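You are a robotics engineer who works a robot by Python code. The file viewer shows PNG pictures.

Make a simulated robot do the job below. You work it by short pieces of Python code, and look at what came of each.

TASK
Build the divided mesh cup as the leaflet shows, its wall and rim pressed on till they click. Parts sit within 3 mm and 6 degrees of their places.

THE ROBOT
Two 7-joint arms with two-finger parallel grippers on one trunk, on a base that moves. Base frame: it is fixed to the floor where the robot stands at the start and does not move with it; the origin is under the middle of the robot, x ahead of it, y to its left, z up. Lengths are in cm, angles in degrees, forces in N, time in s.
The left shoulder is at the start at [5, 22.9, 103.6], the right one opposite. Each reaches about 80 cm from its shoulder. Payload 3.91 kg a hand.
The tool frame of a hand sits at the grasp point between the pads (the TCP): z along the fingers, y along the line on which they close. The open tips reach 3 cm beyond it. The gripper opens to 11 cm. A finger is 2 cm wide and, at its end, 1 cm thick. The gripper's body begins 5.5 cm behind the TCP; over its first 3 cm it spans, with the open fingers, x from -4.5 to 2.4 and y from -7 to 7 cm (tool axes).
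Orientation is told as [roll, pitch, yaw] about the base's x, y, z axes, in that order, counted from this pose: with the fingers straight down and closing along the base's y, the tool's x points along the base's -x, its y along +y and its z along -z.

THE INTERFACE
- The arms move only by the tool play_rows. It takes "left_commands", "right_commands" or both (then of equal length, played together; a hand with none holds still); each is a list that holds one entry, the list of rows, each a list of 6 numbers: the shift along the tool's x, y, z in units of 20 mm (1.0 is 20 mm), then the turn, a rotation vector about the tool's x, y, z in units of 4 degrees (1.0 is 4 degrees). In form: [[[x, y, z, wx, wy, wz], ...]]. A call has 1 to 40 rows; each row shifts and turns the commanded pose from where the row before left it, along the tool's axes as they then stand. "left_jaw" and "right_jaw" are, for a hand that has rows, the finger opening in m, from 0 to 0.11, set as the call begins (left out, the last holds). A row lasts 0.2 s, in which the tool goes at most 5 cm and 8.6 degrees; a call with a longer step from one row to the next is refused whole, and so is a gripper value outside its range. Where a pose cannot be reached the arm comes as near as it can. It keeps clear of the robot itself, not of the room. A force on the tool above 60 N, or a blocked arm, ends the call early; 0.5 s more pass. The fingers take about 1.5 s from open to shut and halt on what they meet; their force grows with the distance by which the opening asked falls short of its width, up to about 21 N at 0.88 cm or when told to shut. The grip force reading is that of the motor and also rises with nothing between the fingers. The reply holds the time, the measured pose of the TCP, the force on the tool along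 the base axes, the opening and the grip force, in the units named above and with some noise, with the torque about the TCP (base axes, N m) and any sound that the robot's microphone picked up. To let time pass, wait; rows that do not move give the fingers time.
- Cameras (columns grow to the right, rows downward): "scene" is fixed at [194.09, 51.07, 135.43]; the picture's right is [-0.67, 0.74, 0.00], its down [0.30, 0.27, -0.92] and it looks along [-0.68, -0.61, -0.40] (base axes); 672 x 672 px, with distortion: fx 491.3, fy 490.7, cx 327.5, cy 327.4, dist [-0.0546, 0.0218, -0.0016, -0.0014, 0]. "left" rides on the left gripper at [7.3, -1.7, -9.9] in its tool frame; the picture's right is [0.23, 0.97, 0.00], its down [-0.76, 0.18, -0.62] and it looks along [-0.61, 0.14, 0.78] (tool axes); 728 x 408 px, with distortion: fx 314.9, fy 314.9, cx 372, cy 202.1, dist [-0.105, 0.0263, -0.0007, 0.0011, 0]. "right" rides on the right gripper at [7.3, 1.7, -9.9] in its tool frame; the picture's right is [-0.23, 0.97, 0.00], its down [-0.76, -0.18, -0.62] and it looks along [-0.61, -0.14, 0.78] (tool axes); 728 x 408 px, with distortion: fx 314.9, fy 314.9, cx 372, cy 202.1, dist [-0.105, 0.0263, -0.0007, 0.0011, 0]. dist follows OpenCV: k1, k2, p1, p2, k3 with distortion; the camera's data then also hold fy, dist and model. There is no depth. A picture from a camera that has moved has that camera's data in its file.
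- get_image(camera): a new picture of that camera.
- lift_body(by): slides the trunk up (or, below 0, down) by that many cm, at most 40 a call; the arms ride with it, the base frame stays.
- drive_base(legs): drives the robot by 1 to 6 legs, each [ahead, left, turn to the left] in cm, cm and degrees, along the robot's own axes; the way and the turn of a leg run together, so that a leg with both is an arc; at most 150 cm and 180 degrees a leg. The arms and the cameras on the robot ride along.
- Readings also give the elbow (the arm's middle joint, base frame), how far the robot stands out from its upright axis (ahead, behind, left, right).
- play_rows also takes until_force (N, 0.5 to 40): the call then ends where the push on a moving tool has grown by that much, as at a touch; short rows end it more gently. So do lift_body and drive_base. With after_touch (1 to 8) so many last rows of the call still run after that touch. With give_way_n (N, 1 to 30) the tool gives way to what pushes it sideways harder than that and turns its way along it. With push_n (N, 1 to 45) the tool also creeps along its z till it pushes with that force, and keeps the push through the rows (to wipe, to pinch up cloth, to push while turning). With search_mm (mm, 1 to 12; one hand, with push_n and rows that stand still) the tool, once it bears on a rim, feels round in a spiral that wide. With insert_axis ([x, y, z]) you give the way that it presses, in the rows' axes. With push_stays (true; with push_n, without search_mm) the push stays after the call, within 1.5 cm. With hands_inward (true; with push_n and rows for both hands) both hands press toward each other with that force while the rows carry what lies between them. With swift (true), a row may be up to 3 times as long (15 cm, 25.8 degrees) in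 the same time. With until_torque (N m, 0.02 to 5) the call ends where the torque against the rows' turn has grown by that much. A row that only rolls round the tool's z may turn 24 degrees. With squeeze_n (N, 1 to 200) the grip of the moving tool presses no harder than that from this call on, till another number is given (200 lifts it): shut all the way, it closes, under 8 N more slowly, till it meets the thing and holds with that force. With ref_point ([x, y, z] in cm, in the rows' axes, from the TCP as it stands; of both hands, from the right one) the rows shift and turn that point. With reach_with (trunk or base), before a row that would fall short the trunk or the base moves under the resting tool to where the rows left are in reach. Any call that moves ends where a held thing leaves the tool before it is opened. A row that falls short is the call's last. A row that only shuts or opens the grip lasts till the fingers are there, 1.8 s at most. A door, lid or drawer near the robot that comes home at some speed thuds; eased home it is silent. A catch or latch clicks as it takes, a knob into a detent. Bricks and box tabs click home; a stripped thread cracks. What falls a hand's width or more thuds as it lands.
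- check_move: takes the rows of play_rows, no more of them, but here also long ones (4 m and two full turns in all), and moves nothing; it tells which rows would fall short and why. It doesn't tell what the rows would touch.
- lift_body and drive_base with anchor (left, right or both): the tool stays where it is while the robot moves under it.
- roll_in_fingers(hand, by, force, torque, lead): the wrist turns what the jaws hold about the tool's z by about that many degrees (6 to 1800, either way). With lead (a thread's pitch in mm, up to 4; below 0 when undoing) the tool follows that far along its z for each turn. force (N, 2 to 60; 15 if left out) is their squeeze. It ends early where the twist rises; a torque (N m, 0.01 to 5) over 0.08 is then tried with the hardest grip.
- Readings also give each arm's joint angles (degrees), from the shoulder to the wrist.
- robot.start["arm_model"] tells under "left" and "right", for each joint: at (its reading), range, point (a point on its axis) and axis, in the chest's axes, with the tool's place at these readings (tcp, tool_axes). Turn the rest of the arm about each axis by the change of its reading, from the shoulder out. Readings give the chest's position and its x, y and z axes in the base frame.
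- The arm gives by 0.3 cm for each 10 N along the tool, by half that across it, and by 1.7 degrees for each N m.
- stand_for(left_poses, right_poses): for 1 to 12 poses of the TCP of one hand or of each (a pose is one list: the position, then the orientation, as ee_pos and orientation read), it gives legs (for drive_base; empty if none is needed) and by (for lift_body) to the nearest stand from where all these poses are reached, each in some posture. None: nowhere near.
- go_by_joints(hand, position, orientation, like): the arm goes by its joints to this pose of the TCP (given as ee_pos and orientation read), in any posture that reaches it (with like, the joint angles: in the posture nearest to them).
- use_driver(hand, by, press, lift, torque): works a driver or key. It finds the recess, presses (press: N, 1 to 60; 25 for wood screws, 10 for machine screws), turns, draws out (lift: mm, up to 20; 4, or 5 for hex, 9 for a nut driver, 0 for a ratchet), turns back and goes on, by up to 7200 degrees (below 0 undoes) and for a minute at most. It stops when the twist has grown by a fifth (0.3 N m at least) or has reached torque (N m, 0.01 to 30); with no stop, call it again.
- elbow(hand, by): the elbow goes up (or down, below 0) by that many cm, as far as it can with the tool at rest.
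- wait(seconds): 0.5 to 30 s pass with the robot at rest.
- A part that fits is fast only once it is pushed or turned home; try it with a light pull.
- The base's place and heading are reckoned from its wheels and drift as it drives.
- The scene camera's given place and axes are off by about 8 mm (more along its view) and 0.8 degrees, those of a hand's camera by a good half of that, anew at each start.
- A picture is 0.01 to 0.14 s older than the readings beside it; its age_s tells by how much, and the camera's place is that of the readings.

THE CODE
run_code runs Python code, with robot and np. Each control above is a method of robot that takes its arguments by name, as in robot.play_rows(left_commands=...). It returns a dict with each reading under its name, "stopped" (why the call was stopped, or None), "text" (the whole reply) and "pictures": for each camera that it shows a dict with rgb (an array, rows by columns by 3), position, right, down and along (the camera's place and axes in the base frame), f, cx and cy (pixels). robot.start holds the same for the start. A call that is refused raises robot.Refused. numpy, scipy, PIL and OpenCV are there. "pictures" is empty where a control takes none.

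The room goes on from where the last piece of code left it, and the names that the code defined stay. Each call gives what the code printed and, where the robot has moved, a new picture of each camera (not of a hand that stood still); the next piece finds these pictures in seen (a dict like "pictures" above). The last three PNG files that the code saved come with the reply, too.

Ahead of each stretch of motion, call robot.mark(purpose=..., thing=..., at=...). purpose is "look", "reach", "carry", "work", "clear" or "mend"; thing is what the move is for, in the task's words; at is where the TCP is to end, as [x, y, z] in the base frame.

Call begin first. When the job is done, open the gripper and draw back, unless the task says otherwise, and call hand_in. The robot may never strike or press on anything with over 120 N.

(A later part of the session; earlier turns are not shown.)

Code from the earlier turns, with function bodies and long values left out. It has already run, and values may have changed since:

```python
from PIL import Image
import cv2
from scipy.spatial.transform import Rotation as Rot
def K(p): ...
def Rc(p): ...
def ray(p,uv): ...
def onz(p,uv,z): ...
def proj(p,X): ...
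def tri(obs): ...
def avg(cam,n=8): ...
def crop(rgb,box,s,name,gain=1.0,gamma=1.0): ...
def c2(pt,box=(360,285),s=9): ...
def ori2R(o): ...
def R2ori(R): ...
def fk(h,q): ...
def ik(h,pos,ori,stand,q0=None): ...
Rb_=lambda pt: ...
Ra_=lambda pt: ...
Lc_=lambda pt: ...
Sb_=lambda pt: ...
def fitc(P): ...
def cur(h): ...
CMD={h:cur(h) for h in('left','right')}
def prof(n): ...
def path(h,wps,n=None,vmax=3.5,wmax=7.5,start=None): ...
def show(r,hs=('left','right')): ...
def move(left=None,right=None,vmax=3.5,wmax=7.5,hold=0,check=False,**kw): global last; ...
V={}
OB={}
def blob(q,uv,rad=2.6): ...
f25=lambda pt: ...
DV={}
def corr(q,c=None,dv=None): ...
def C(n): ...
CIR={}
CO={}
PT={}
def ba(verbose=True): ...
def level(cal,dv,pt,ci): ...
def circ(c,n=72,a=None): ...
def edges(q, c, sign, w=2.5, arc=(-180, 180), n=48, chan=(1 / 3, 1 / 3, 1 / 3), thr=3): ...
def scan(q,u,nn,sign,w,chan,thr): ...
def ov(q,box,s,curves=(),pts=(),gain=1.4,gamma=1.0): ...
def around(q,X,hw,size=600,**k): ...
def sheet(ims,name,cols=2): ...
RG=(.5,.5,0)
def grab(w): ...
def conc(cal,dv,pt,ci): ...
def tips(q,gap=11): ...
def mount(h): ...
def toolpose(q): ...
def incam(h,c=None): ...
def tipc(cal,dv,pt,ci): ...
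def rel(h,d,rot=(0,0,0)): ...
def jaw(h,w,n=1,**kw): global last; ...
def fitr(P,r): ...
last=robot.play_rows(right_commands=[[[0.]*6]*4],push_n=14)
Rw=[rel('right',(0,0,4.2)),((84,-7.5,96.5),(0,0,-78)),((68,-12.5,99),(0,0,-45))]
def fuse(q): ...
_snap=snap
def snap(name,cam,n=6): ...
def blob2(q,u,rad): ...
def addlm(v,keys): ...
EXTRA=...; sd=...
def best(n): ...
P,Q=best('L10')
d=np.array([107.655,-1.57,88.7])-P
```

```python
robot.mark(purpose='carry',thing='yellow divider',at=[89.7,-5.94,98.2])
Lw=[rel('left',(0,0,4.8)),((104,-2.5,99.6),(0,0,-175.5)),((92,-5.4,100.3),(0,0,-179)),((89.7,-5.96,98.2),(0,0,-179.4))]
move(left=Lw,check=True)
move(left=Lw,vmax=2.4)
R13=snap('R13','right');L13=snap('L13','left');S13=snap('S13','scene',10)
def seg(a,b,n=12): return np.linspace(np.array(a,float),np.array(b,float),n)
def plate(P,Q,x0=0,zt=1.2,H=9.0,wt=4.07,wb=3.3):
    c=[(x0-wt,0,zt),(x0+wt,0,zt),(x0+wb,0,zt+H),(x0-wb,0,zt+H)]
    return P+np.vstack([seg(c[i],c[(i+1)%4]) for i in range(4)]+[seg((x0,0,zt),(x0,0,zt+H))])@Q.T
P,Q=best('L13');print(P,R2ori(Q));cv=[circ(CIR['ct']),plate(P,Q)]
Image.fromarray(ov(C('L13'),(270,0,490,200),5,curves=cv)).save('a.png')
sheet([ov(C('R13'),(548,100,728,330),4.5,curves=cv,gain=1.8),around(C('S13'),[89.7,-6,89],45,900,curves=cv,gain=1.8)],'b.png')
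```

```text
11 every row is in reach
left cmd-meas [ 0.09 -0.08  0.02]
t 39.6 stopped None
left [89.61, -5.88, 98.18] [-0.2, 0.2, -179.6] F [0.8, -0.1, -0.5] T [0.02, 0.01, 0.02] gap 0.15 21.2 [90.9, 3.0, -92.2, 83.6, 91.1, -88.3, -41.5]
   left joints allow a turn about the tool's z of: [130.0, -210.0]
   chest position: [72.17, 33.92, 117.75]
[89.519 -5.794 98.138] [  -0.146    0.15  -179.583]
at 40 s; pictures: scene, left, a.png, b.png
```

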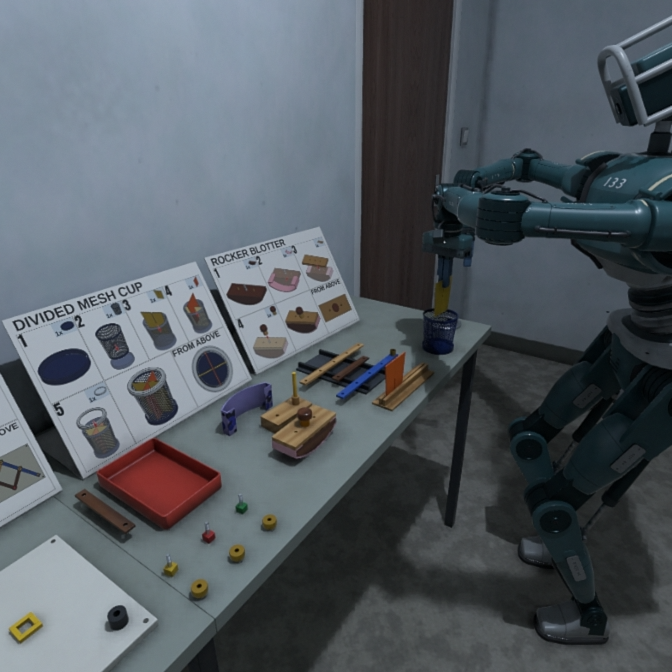

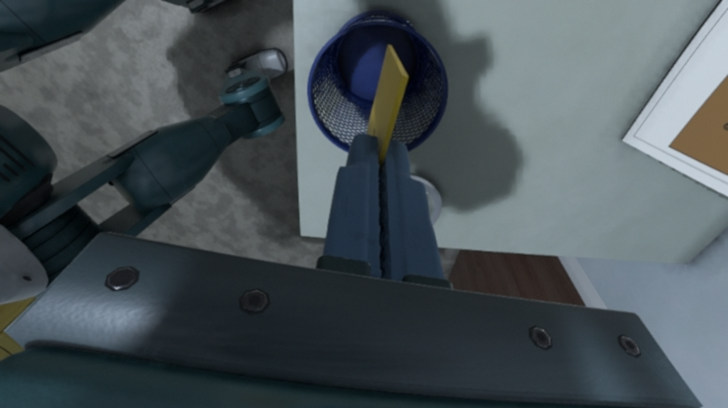

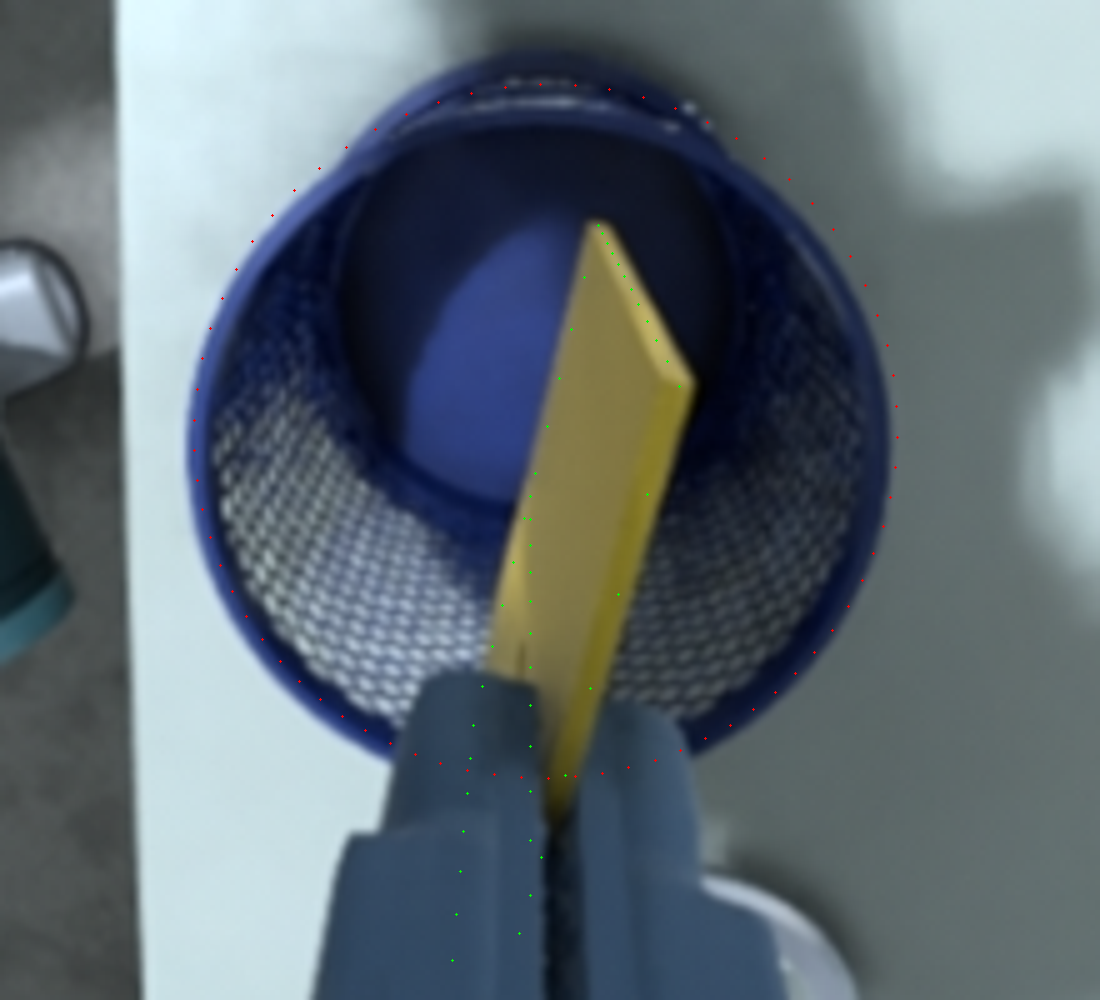

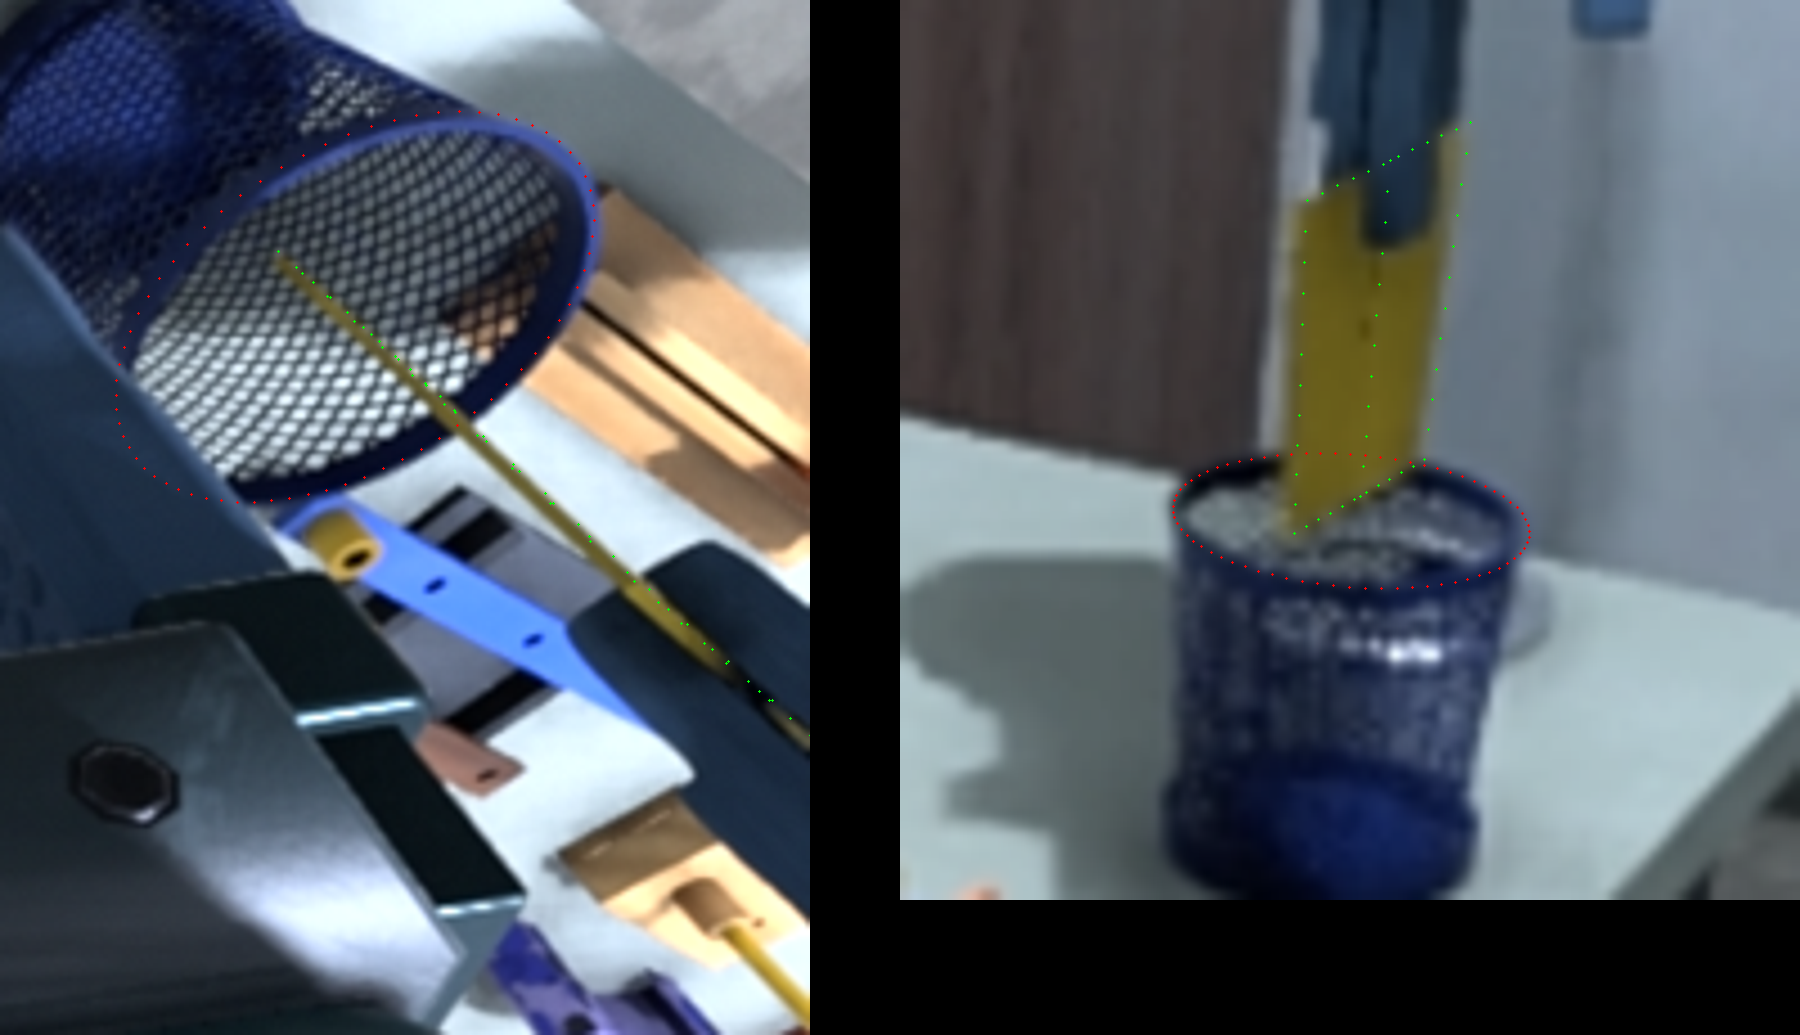

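```python
def cupin(v,arcs,w=4):
    q=C(v);e=np.vstack([edges(q,CIR['ct'],1,w,a,chan=RG,n=30,thr=5) for a in arcs]);X=onz(q,e,CIR['ct'][2]);f=fitc(X);g=fitr(X,4.48);print(v,len(e),f,g);return g[:2],e
def intool(h,uv,y=0):
    q=incam(h);d=ray(q,uv);return q['position']+d*((y-q['position'][1])/d[:,1])[:,None]
def intoolz(h,uv,z):
    return onz(incam(h),uv,z)
c,e=cupin('L13',[(35,120),(-120,-40)])
P,Q=best('L13')
tc=intoolz('left',c2((681,380),(270,0),5),1.22)[0];bc=intoolz('left',c2((599,221),(270,0),5),10.22)[0];print(tc,bc)
print('cup - tool',c-P[:2],'bottom mid',P+Q@[0,bc[1],10.2],'top mid',P+Q@[0,tc[1],1.2])
c_,e=cupin('R13',[(-55,110)])
for uv,x in(((281,262),86.3),((700,650),85.55)):
    q=C('R13');d=ray(q,c2(uv,(548,100),4.5))[0];print(q['position']+d*(x-q['position'][0])/d[0])
q=C('L13');e=edges(q,np.r_[c,87.31,4.25],1,2.5,(-110,-50),chan=(0,0,1),n=20,thr=3);print('inner R',np.linalg.norm(onz(q,e,87.31)[:,:2]-c,axis=1))
```

```text
L13 60 [89.46  -5.891  4.523  0.007] [89.414 -5.904  0.02 ]
[4.105 0.001 1.22 ] [ 3.342 -0.001 10.22 ]
cup - tool [-0.105 -0.11 ] bottom mid [89.546 -5.767 87.938] top mid [89.522 -5.792 96.938]
R13 27 [89.982 -5.99   4.422  0.073] [89.924 -6.036  0.076]
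[86.3   -5.889 88.112]
[85.55  -5.891 98.044]
inner R [4.324 4.331 4.319 4.307 4.314 4.309 4.309 4.29  4.311 4.305 4.312 4.299 4.292 4.287]
at 40 s; pictures: none, as the robot has not moved
```

```python
robot.mark(purpose='carry',thing='yellow divider',at=[89.65,-5.96,88.5])
def descend(h,d,fast,slow,step=0.08,F=2.0,vmax=1.6,rot=(0,0,0)):
    global last
    move(**{h:[rel(h,(d[0],d[1],-fast),rot)]},vmax=vmax)
    if last['stopped'] or abs(last[h+'_force'][2])>3: print('early contact');return
    keep=CMD[h];z0=cur(h)[0][2]
    n=int(round(slow/step));v=keep[1].T@np.array([0,0,-step])/2
    last=robot.play_rows(**{h+'_commands':[[[float(v[0]),float(v[1]),float(v[2]),0,0,0]]*n]},until_force=F);show(last,[h])
    CMD[h]=(keep[0]+[0,0,cur(h)[0][2]-z0],keep[1])
descend('left',(0.0,-0.11),9.0,1.1,step=0.1,F=2.5)
R14=snap('R14','right');L14=snap('L14','left');S14=snap('S14','scene',10)
P,Q=best('L14');print(P,R2ori(Q));cv=[circ(CIR['ct']),plate(P,Q)]
c,e=cupin('L14',[(35,120),(-120,-40)],6);print(c-P[:2])
Image.fromarray(ov(C('L14'),(240,20,520,280),4,curves=cv,gain=1.8)).save('a.png')
sheet([ov(C('R14'),(528,70,728,270),4.5,curves=cv[:1],gain=1.8),around(C('S14'),[89.7,-6,85],35,900,curves=cv[:1],gain=1.8)],'b.png')
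```

```text
left cmd-meas [-0.03 -0.12  0.18]
t 41.8 stopped None
left [89.73, -5.95, 89.02] [-0.1, 0.2, -179.6] F [-0.5, -0.7, -0.2] T [-0.02, -0.01, -0.02] gap 0.15 20.7 [82.0, 2.1, -97.7, 80.5, 83.3, -81.1, -42.6]
   left joints allow a turn about the tool's z of: [130.0, -230.0]
   chest position: [72.17, 33.94, 117.75]
t 44.2 stopped stopped in row 9 (left hand): the force on the tool changed by as much as was asked; the commanded pose now lies on the row's line, as far along as the tool got
left [89.74, -5.94, 88.48] [-0.1, 0.1, -179.6] F [-0.3, -0.2, 0.6] T [-0.01, 0.01, 0.01] gap 0.15 21.3 [81.3, 2.0, -97.9, 80.1, 82.8, -80.7, -42.7]
   left joints allow a turn about the tool's z of: [130.0, -220.0]
   chest position: [72.17, 33.94, 117.75]
   stopped in row 9 (left hand): the force on the tool changed by as much as was asked; the commanded pose now lies on the row's line, as far along as the tool got
[89.683 -5.871 88.527] [  -0.071    0.115 -179.492]
L14 59 [89.43  -5.984  4.496  0.059] [89.441 -5.996  0.061]
[-0.242 -0.125]
at 44 s; pictures: scene, left, a.png, b.png
```

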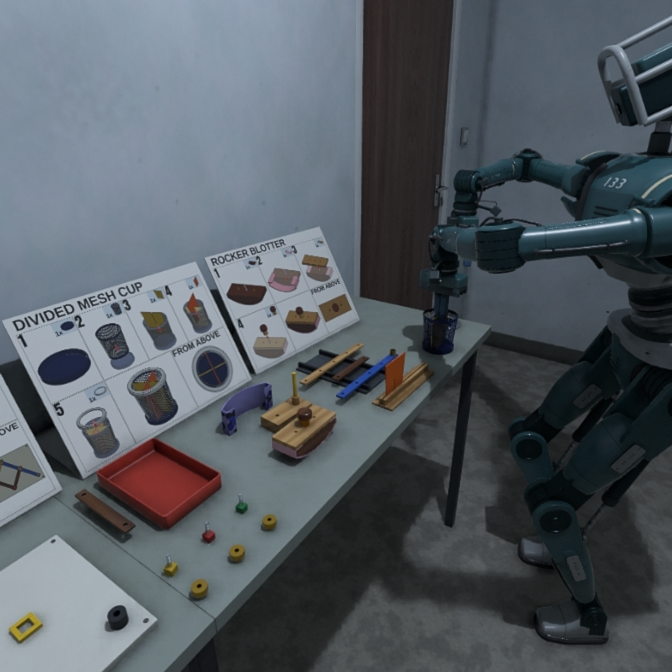

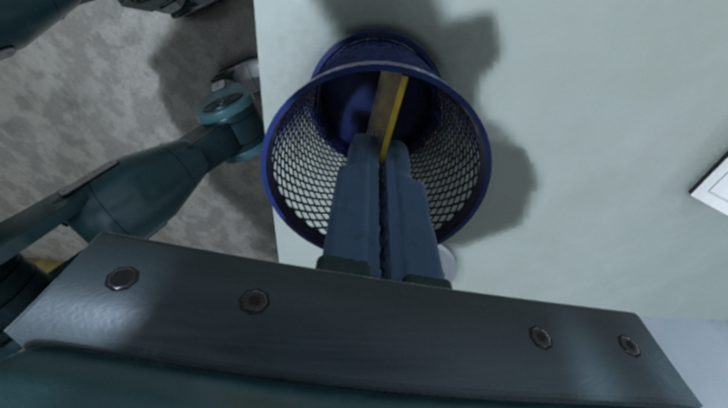

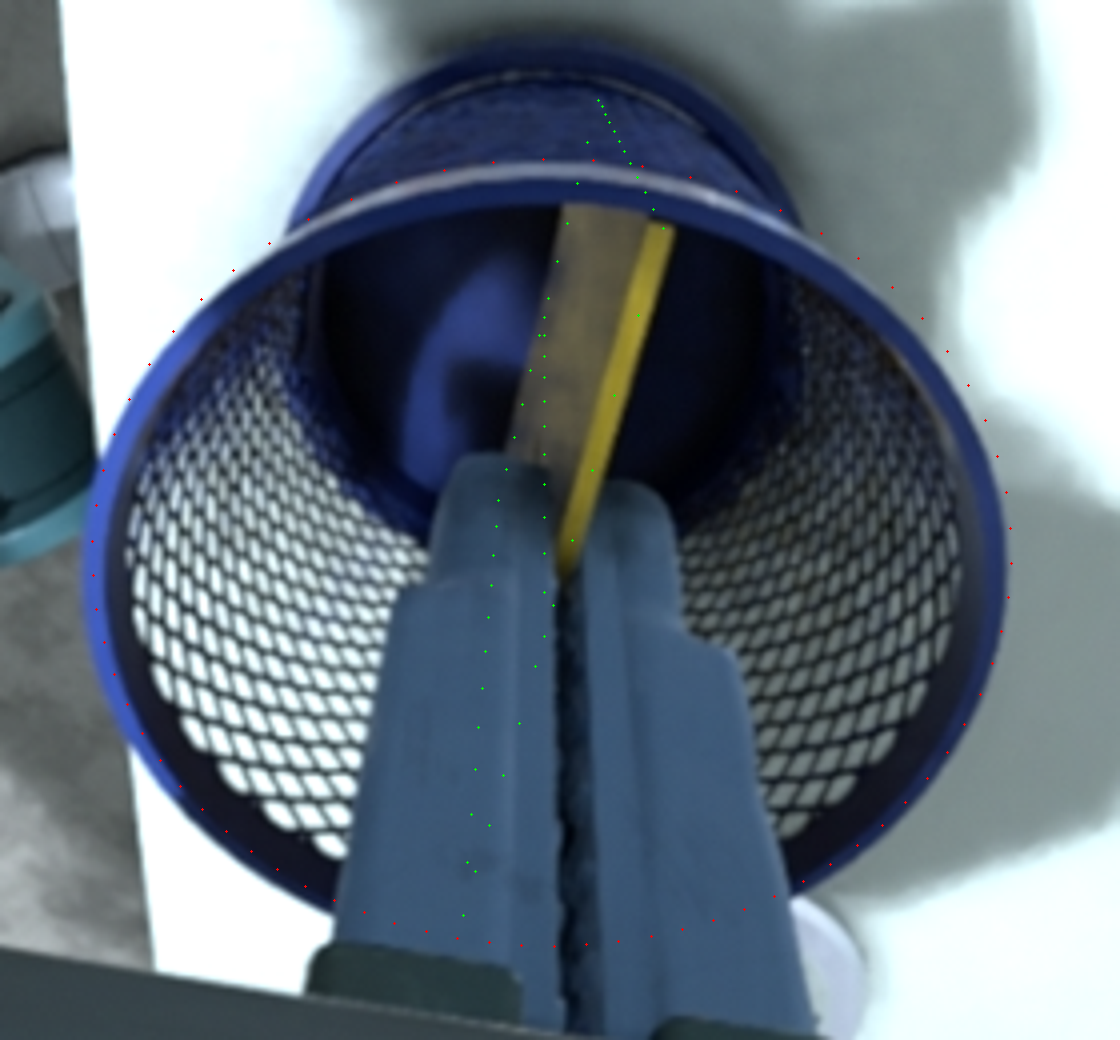

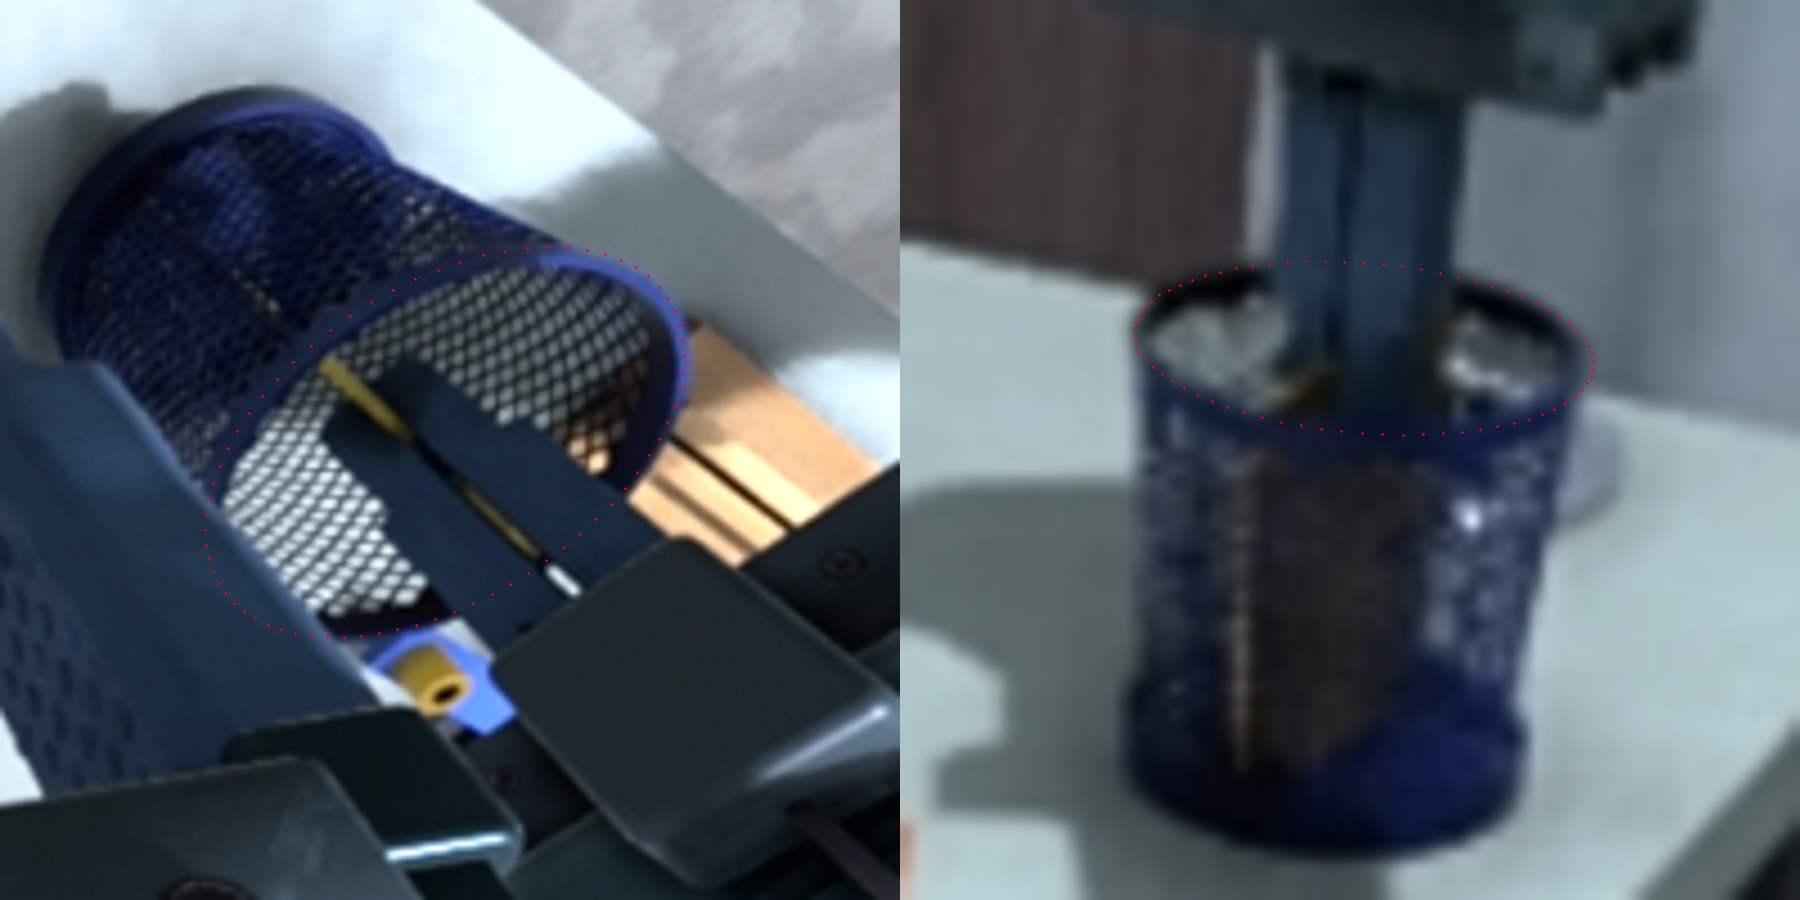

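```python
q=C('L14');P,Q=best('L14')
pts=[c2(p,(240,20),4) for p in [(82,580),(102,465),(150,365),(215,295),(120,730),(200,832),(300,900),(820,882),(930,785),(990,675),(1007,560),(985,450),(930,350),(860,275)]]
for z in(87.2,87.3,87.4): f=fitc(onz(q,pts,z));print(z,f,f[:2]-P[:2])
c0=np.r_[f[:2],87.4,f[2]]
e=np.vstack([edges(q,c0,1,2.5,a,chan=RG,n=30,thr=4) for a in[(40,135),(-135,-45)]])
for z in(87.2,87.3,87.4): f=fitc(onz(q,e,z));print(z,f,f[:2]-P[:2])
e2=edges(q,np.r_[f[:2],77.95,4.1],1,3,(125,235),chan=RG,n=30,thr=3);X=onz(q,e2,77.95);print(fitc(X),fitr(X,4.1)[:2]-(P+Q@[0,0,10.2])[:2])
print(onz(q,[c2(p,(240,20),4) for p in [(662,222),(665,213),(668,186)]],87.3))
```

```text
87.2 [89.424 -5.92   4.614  0.018] [-0.259 -0.049]
87.3 [89.49  -5.903  4.57   0.018] [-0.193 -0.032]
87.4 [89.556 -5.887  4.527  0.017] [-0.126 -0.015]
87.2 [89.415 -5.924  4.607  0.008] [-0.268 -0.053]
87.3 [89.481 -5.907  4.563  0.008] [-0.202 -0.036]
87.4 [89.547 -5.891  4.52   0.008] [-0.135 -0.019]
[89.39  -5.906  4.23   0.058] [-0.18  -0.012]
[[93.796 -5.81  87.3  ]
 [93.87  -5.812 87.3  ]
 [94.079 -5.773 87.3  ]]
at 44 s; pictures: none, as the robot has not moved
```

```python
robot.mark(purpose='clear',thing='yellow divider',at=[89.7,-5.95,93])
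jaw('left',0.024)
R15=snap('R15','right');L15=snap('L15','left')
P,Q=best('L15');cv=[plate(P,Q)]
sheet([ov(C('L15'),(240,20,520,280),3.3,curves=cv,gain=1.8),ov(C('R15'),(528,70,728,270),4.3,gain=1.8)],'a.png')
```

```text
t 44.9 stopped None
left [89.74, -5.93, 88.48] [-0.1, 0.1, -179.6] F [0.1, -0.4, -1.1] T [0.01, 0.0, -0.03] gap 2.41 0.1 [81.3, 2.0, -97.9, 80.1, 82.8, -80.7, -42.7]
   left_mean force: [0.24, 0.04, -0.21]
   right_mean force: [0.15, -0.22, 0.1]
   left joints allow a turn about the tool's z of: [130.0, -220.0]
   chest position: [72.17, 33.94, 117.75]
at 45 s; pictures: scene, left, a.png
```

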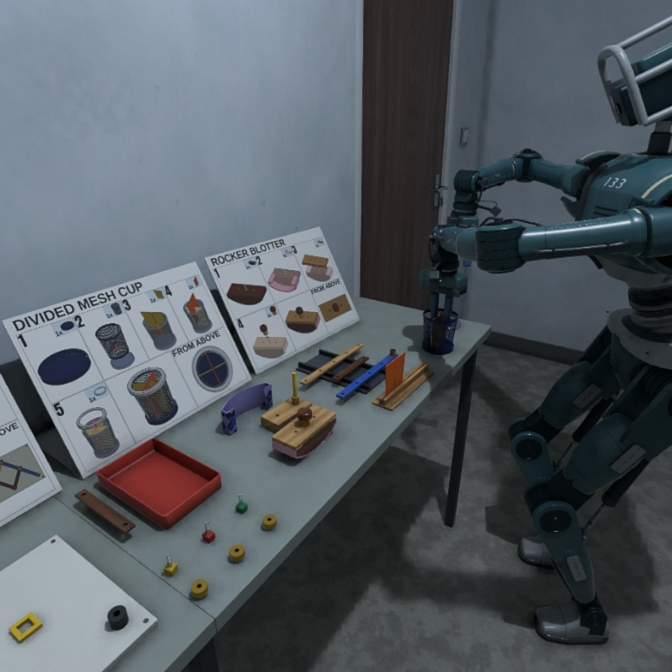

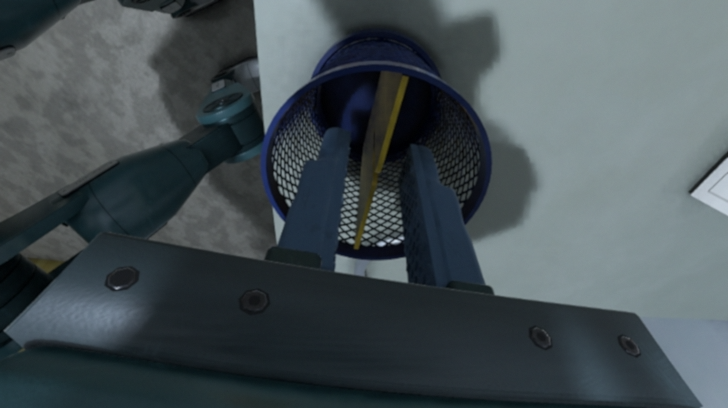

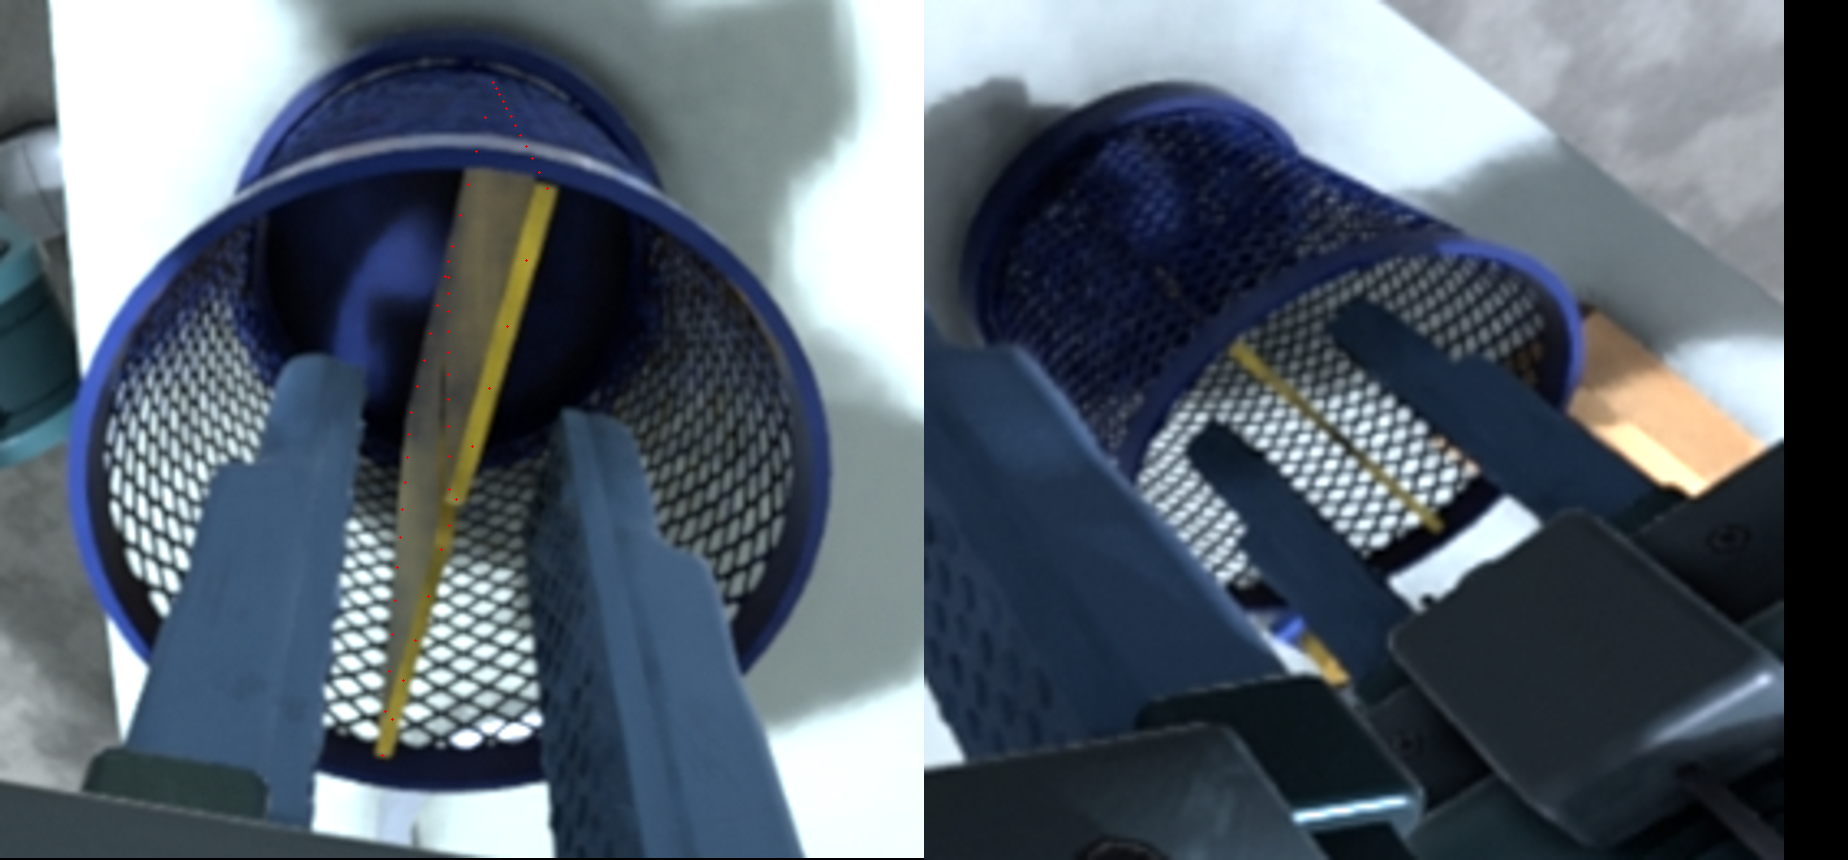

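```python
YCMD=(CMD['left'][0].copy(),CMD['left'][1].copy())
robot.mark(purpose='reach',thing='orange divider',at=[115.86,-0.87,92])
move(left=[rel('left',(0,0,4.0)),((95,-4.9,94.5),(0,0,-178.5)),((113.5,-1.3,94.3),(0,0,-174.8)),((115.86,-0.9,92),(0,0,-174.6))],vmax=2.6)
L16=snap('L16','left');R16=snap('R16','right');S16=snap('S16','scene')
P,Q=best('L16');print(P,R2ori(Q))
sheet([ov(C('L16'),(240,0,520,280),3.3,curves=[[PT['o0'],PT['o1']]],gain=1.4),ov(C('R16'),(528,70,728,270),4.3,gain=1.8)],'a.png')
```

```text
left cmd-meas [-0.02 -0.16  0.01]
t 48.6 stopped None
left [115.88, -0.74, 91.99] [-0.6, 0.2, -174.7] F [-0.1, -0.1, -0.2] T [0.0, 0.01, -0.02] gap 2.41 0.1 [84.9, 34.5, -94.2, 82.1, 86.8, -83.1, -69.2]
   left joints allow a turn about the tool's z of: [100.0, -240.0]
   chest position: [72.21, 34.04, 117.65]
[115.905  -0.733  91.992] [  -0.676    0.211 -174.579]
at 49 s; pictures: scene, left, a.png
```

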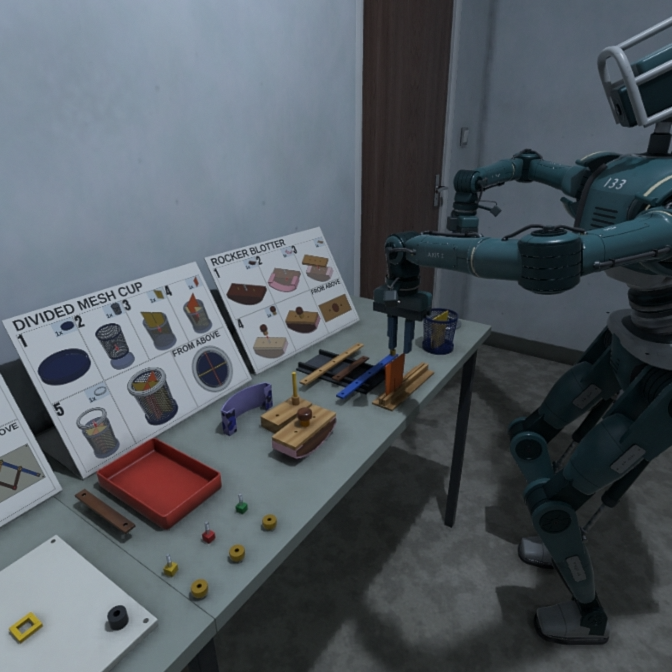

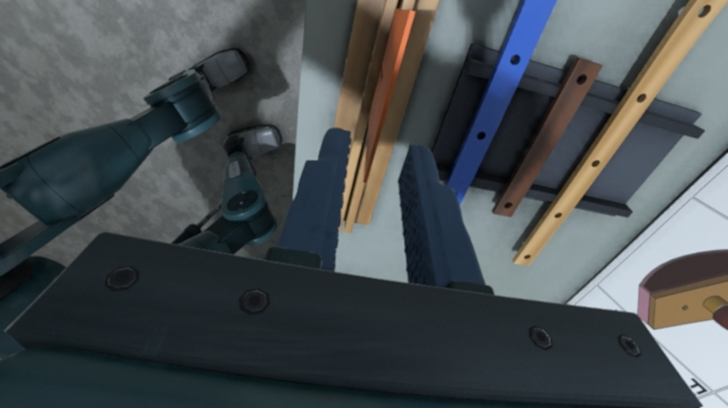

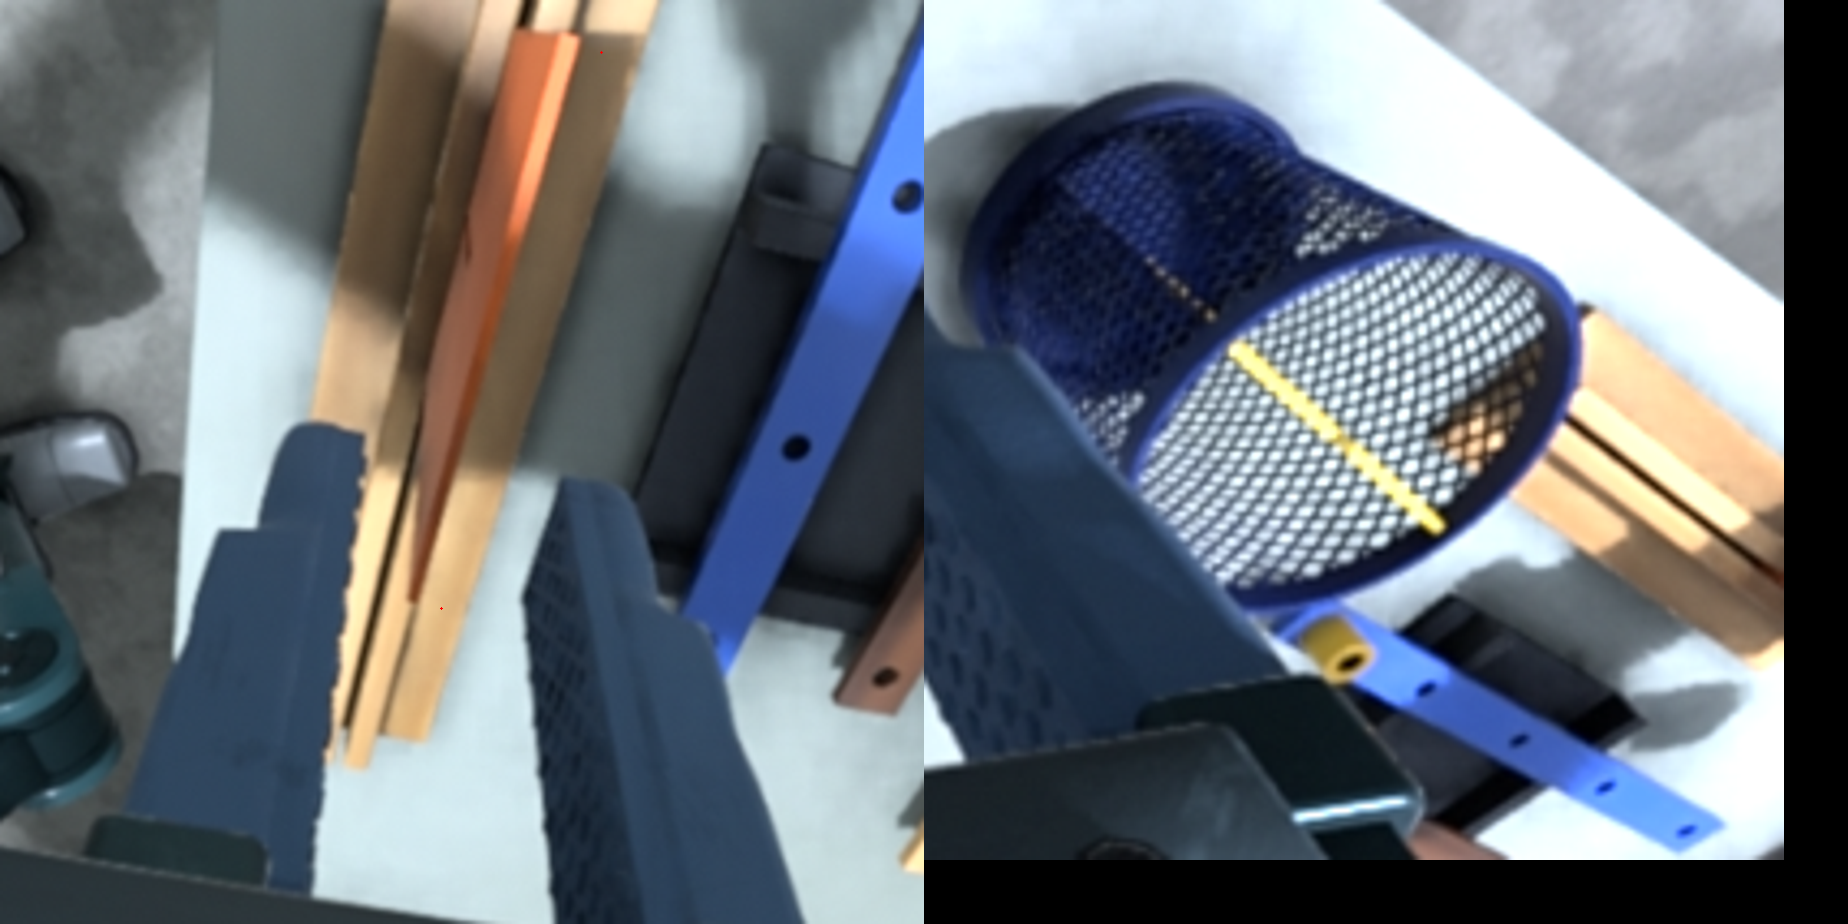

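```python
q=C('L16');P,Q=best('L16')
T=onz(q,[c2(p,(240,0),3.3) for p in[(569,34),(411,603)]],87.52);print(T,np.linalg.norm(T[0]-T[1]),np.degrees(np.arctan2(*(T[0]-T[1])[[1,0]])))
G=onz(q,[c2(p,(240,0),3.3) for p in[(529,5),(347,722)]],80.5);print(G,np.degrees(np.arctan2(*(G[0]-G[1])[[1,0]])))
u=(T[0]-T[1])/np.linalg.norm(T[0]-T[1]);g=T.mean(0)-1.7*u;yg=np.interp(g[0],G[::-1,0],G[::-1,1]);print(g,yg)
tgt=np.array([g[0],yg+0.02,88.7]);print(tgt-P)
robot.mark(purpose='reach',thing='orange divider',at=tgt.tolist())
assert np.linalg.norm((tgt-P)[:2])<.5
move(left=[rel('left',tgt-P,(0.4,-0.1,0))],vmax=1.5)
L17=snap('L17','left')
jaw('left',0.0)
L18=snap('L18','left')
P,Q=best('L18');print(P,R2ori(Q))
sheet([ov(C(v),(250,0,500,300),3,curves=[plate(P,Q,1.7)]) for v in('L17','L18')],'a.png')
```

```text
[[121.638  -0.17   87.52 ]
 [113.445  -0.896  87.52 ]] 8.225458971724883 5.066407762498068
[[121.427  -0.162  80.5  ]
 [104.683  -1.652  80.5  ]] 5.085044798134614
[115.848  -0.683  87.52 ] -0.6586884495480624
[-0.057  0.094 -3.292]
left cmd-meas [-0.097 -0.226  0.058]
t 49.8 stopped None
left [115.9, -0.58, 88.65] [-0.6, 0.2, -174.7] F [-0.7, -0.1, 0.2] T [0.03, 0.01, 0.0] gap 2.41 0.0 [82.2, 33.9, -96.3, 80.9, 85.3, -79.2, -69.3]
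   left joints allow a turn about the tool's z of: [100.0, -240.0]
   chest position: [72.25, 34.04, 117.68]
t 50.9 stopped None
left [115.9, -0.58, 88.65] [-0.6, 0.2, -174.7] F [1.0, 0.7, -0.3] T [0.02, 0.04, 0.0] gap 0.11 20.6 [82.2, 33.9, -96.3, 80.9, 85.2, -79.2, -69.3]
   left_mean force: [-0.03, -0.04, -0.19]
   right_mean force: [0.05, 0.12, 0.17]
   left joints allow a turn about the tool's z of: [100.0, -240.0]
   chest position: [72.25, 34.04, 117.68]
[115.82   -0.618  88.598] [  -0.651    0.272 -174.605]
at 51 s; pictures: scene, left, a.png
```

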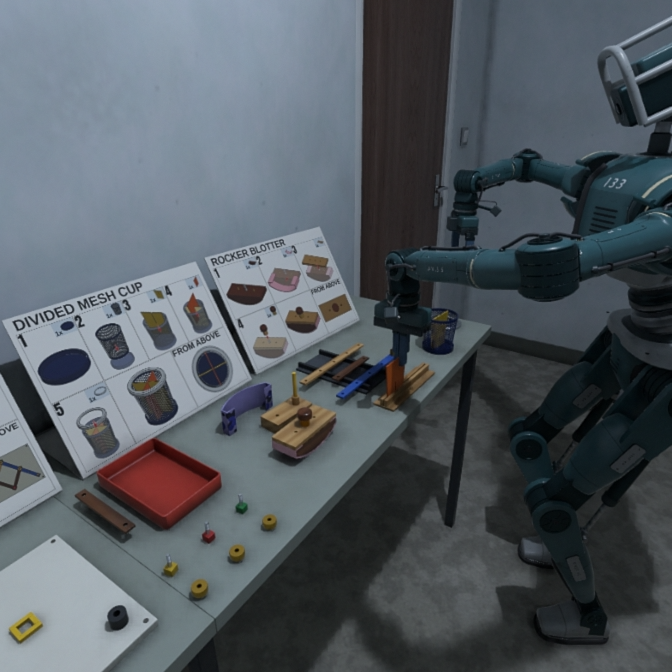

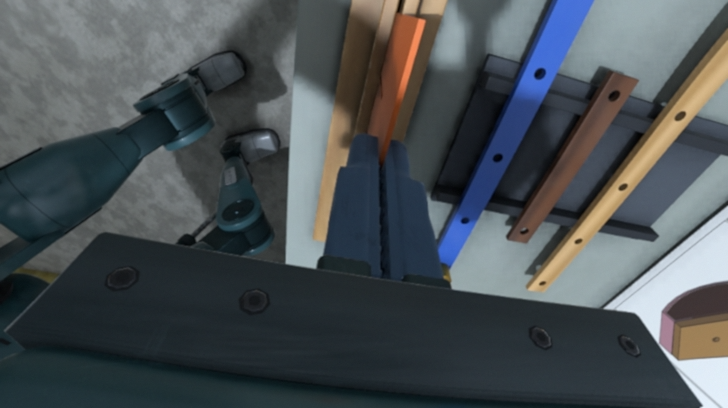

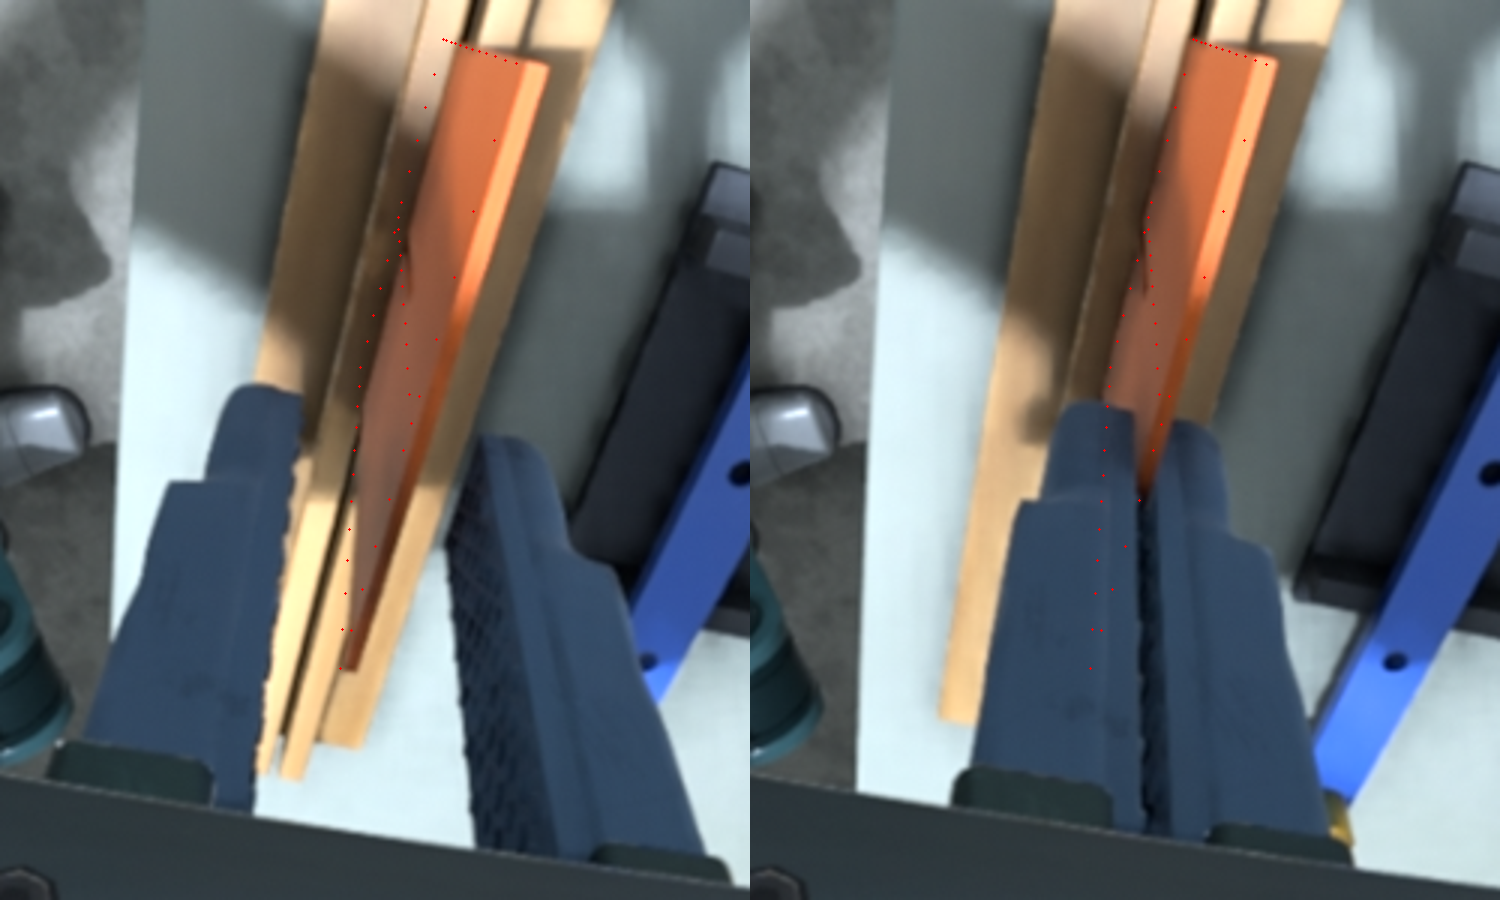

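```python
robot.mark(purpose='carry',thing='orange divider',at=[89.73,-7.62,98.2])
Lw=[rel('left',(0,0,4.8)),((107,-2.8,99.8),(0,0,-150)),((91.5,-7.2,100.5),(0,0,-94)),((89.72,-7.74,98.25),(0,0,-89.45))]
move(left=Lw,check=True)
move(left=Lw,vmax=2.4)
R19=snap('R19','right');L19=snap('L19','left');S19=snap('S19','scene',10)
P,Q=best('L19');print(P,R2ori(Q));cv=[circ(CIR['ct']),plate(P,Q,1.7,1.12)]
Image.fromarray(ov(C('L19'),(280,0,480,170),6.5,gain=1.6)).save('a.png')
Image.fromarray(ov(C('R19'),(568,110,728,290),7.5,gain=1.6)).save('b.png')
sheet([ov(C('R19'),(548,100,728,330),4,curves=cv,gain=1.8),around(C('S19'),[89.7,-6,89],45,900,curves=cv,gain=1.8)],'c.png')
```

```text
16 every row is in reach
left cmd-meas [-0.14 -0.09  0.08]
t 55.2 stopped None
left [89.86, -7.65, 98.17] [0.2, 0.2, -89.4] F [0.2, 1.0, 0.0] T [-0.02, 0.01, 0.0] gap 0.11 20.7 [91.0, 0.6, -92.3, 77.9, 91.5, -88.1, 45.4]
   left joints allow a turn about the tool's z of: [210.0, -130.0]
   chest position: [72.13, 33.96, 117.62]
[89.776 -7.638 98.155] [  0.061   0.095 -89.446]
at 55 s; pictures: scene, left, a.png, b.png, c.png
```

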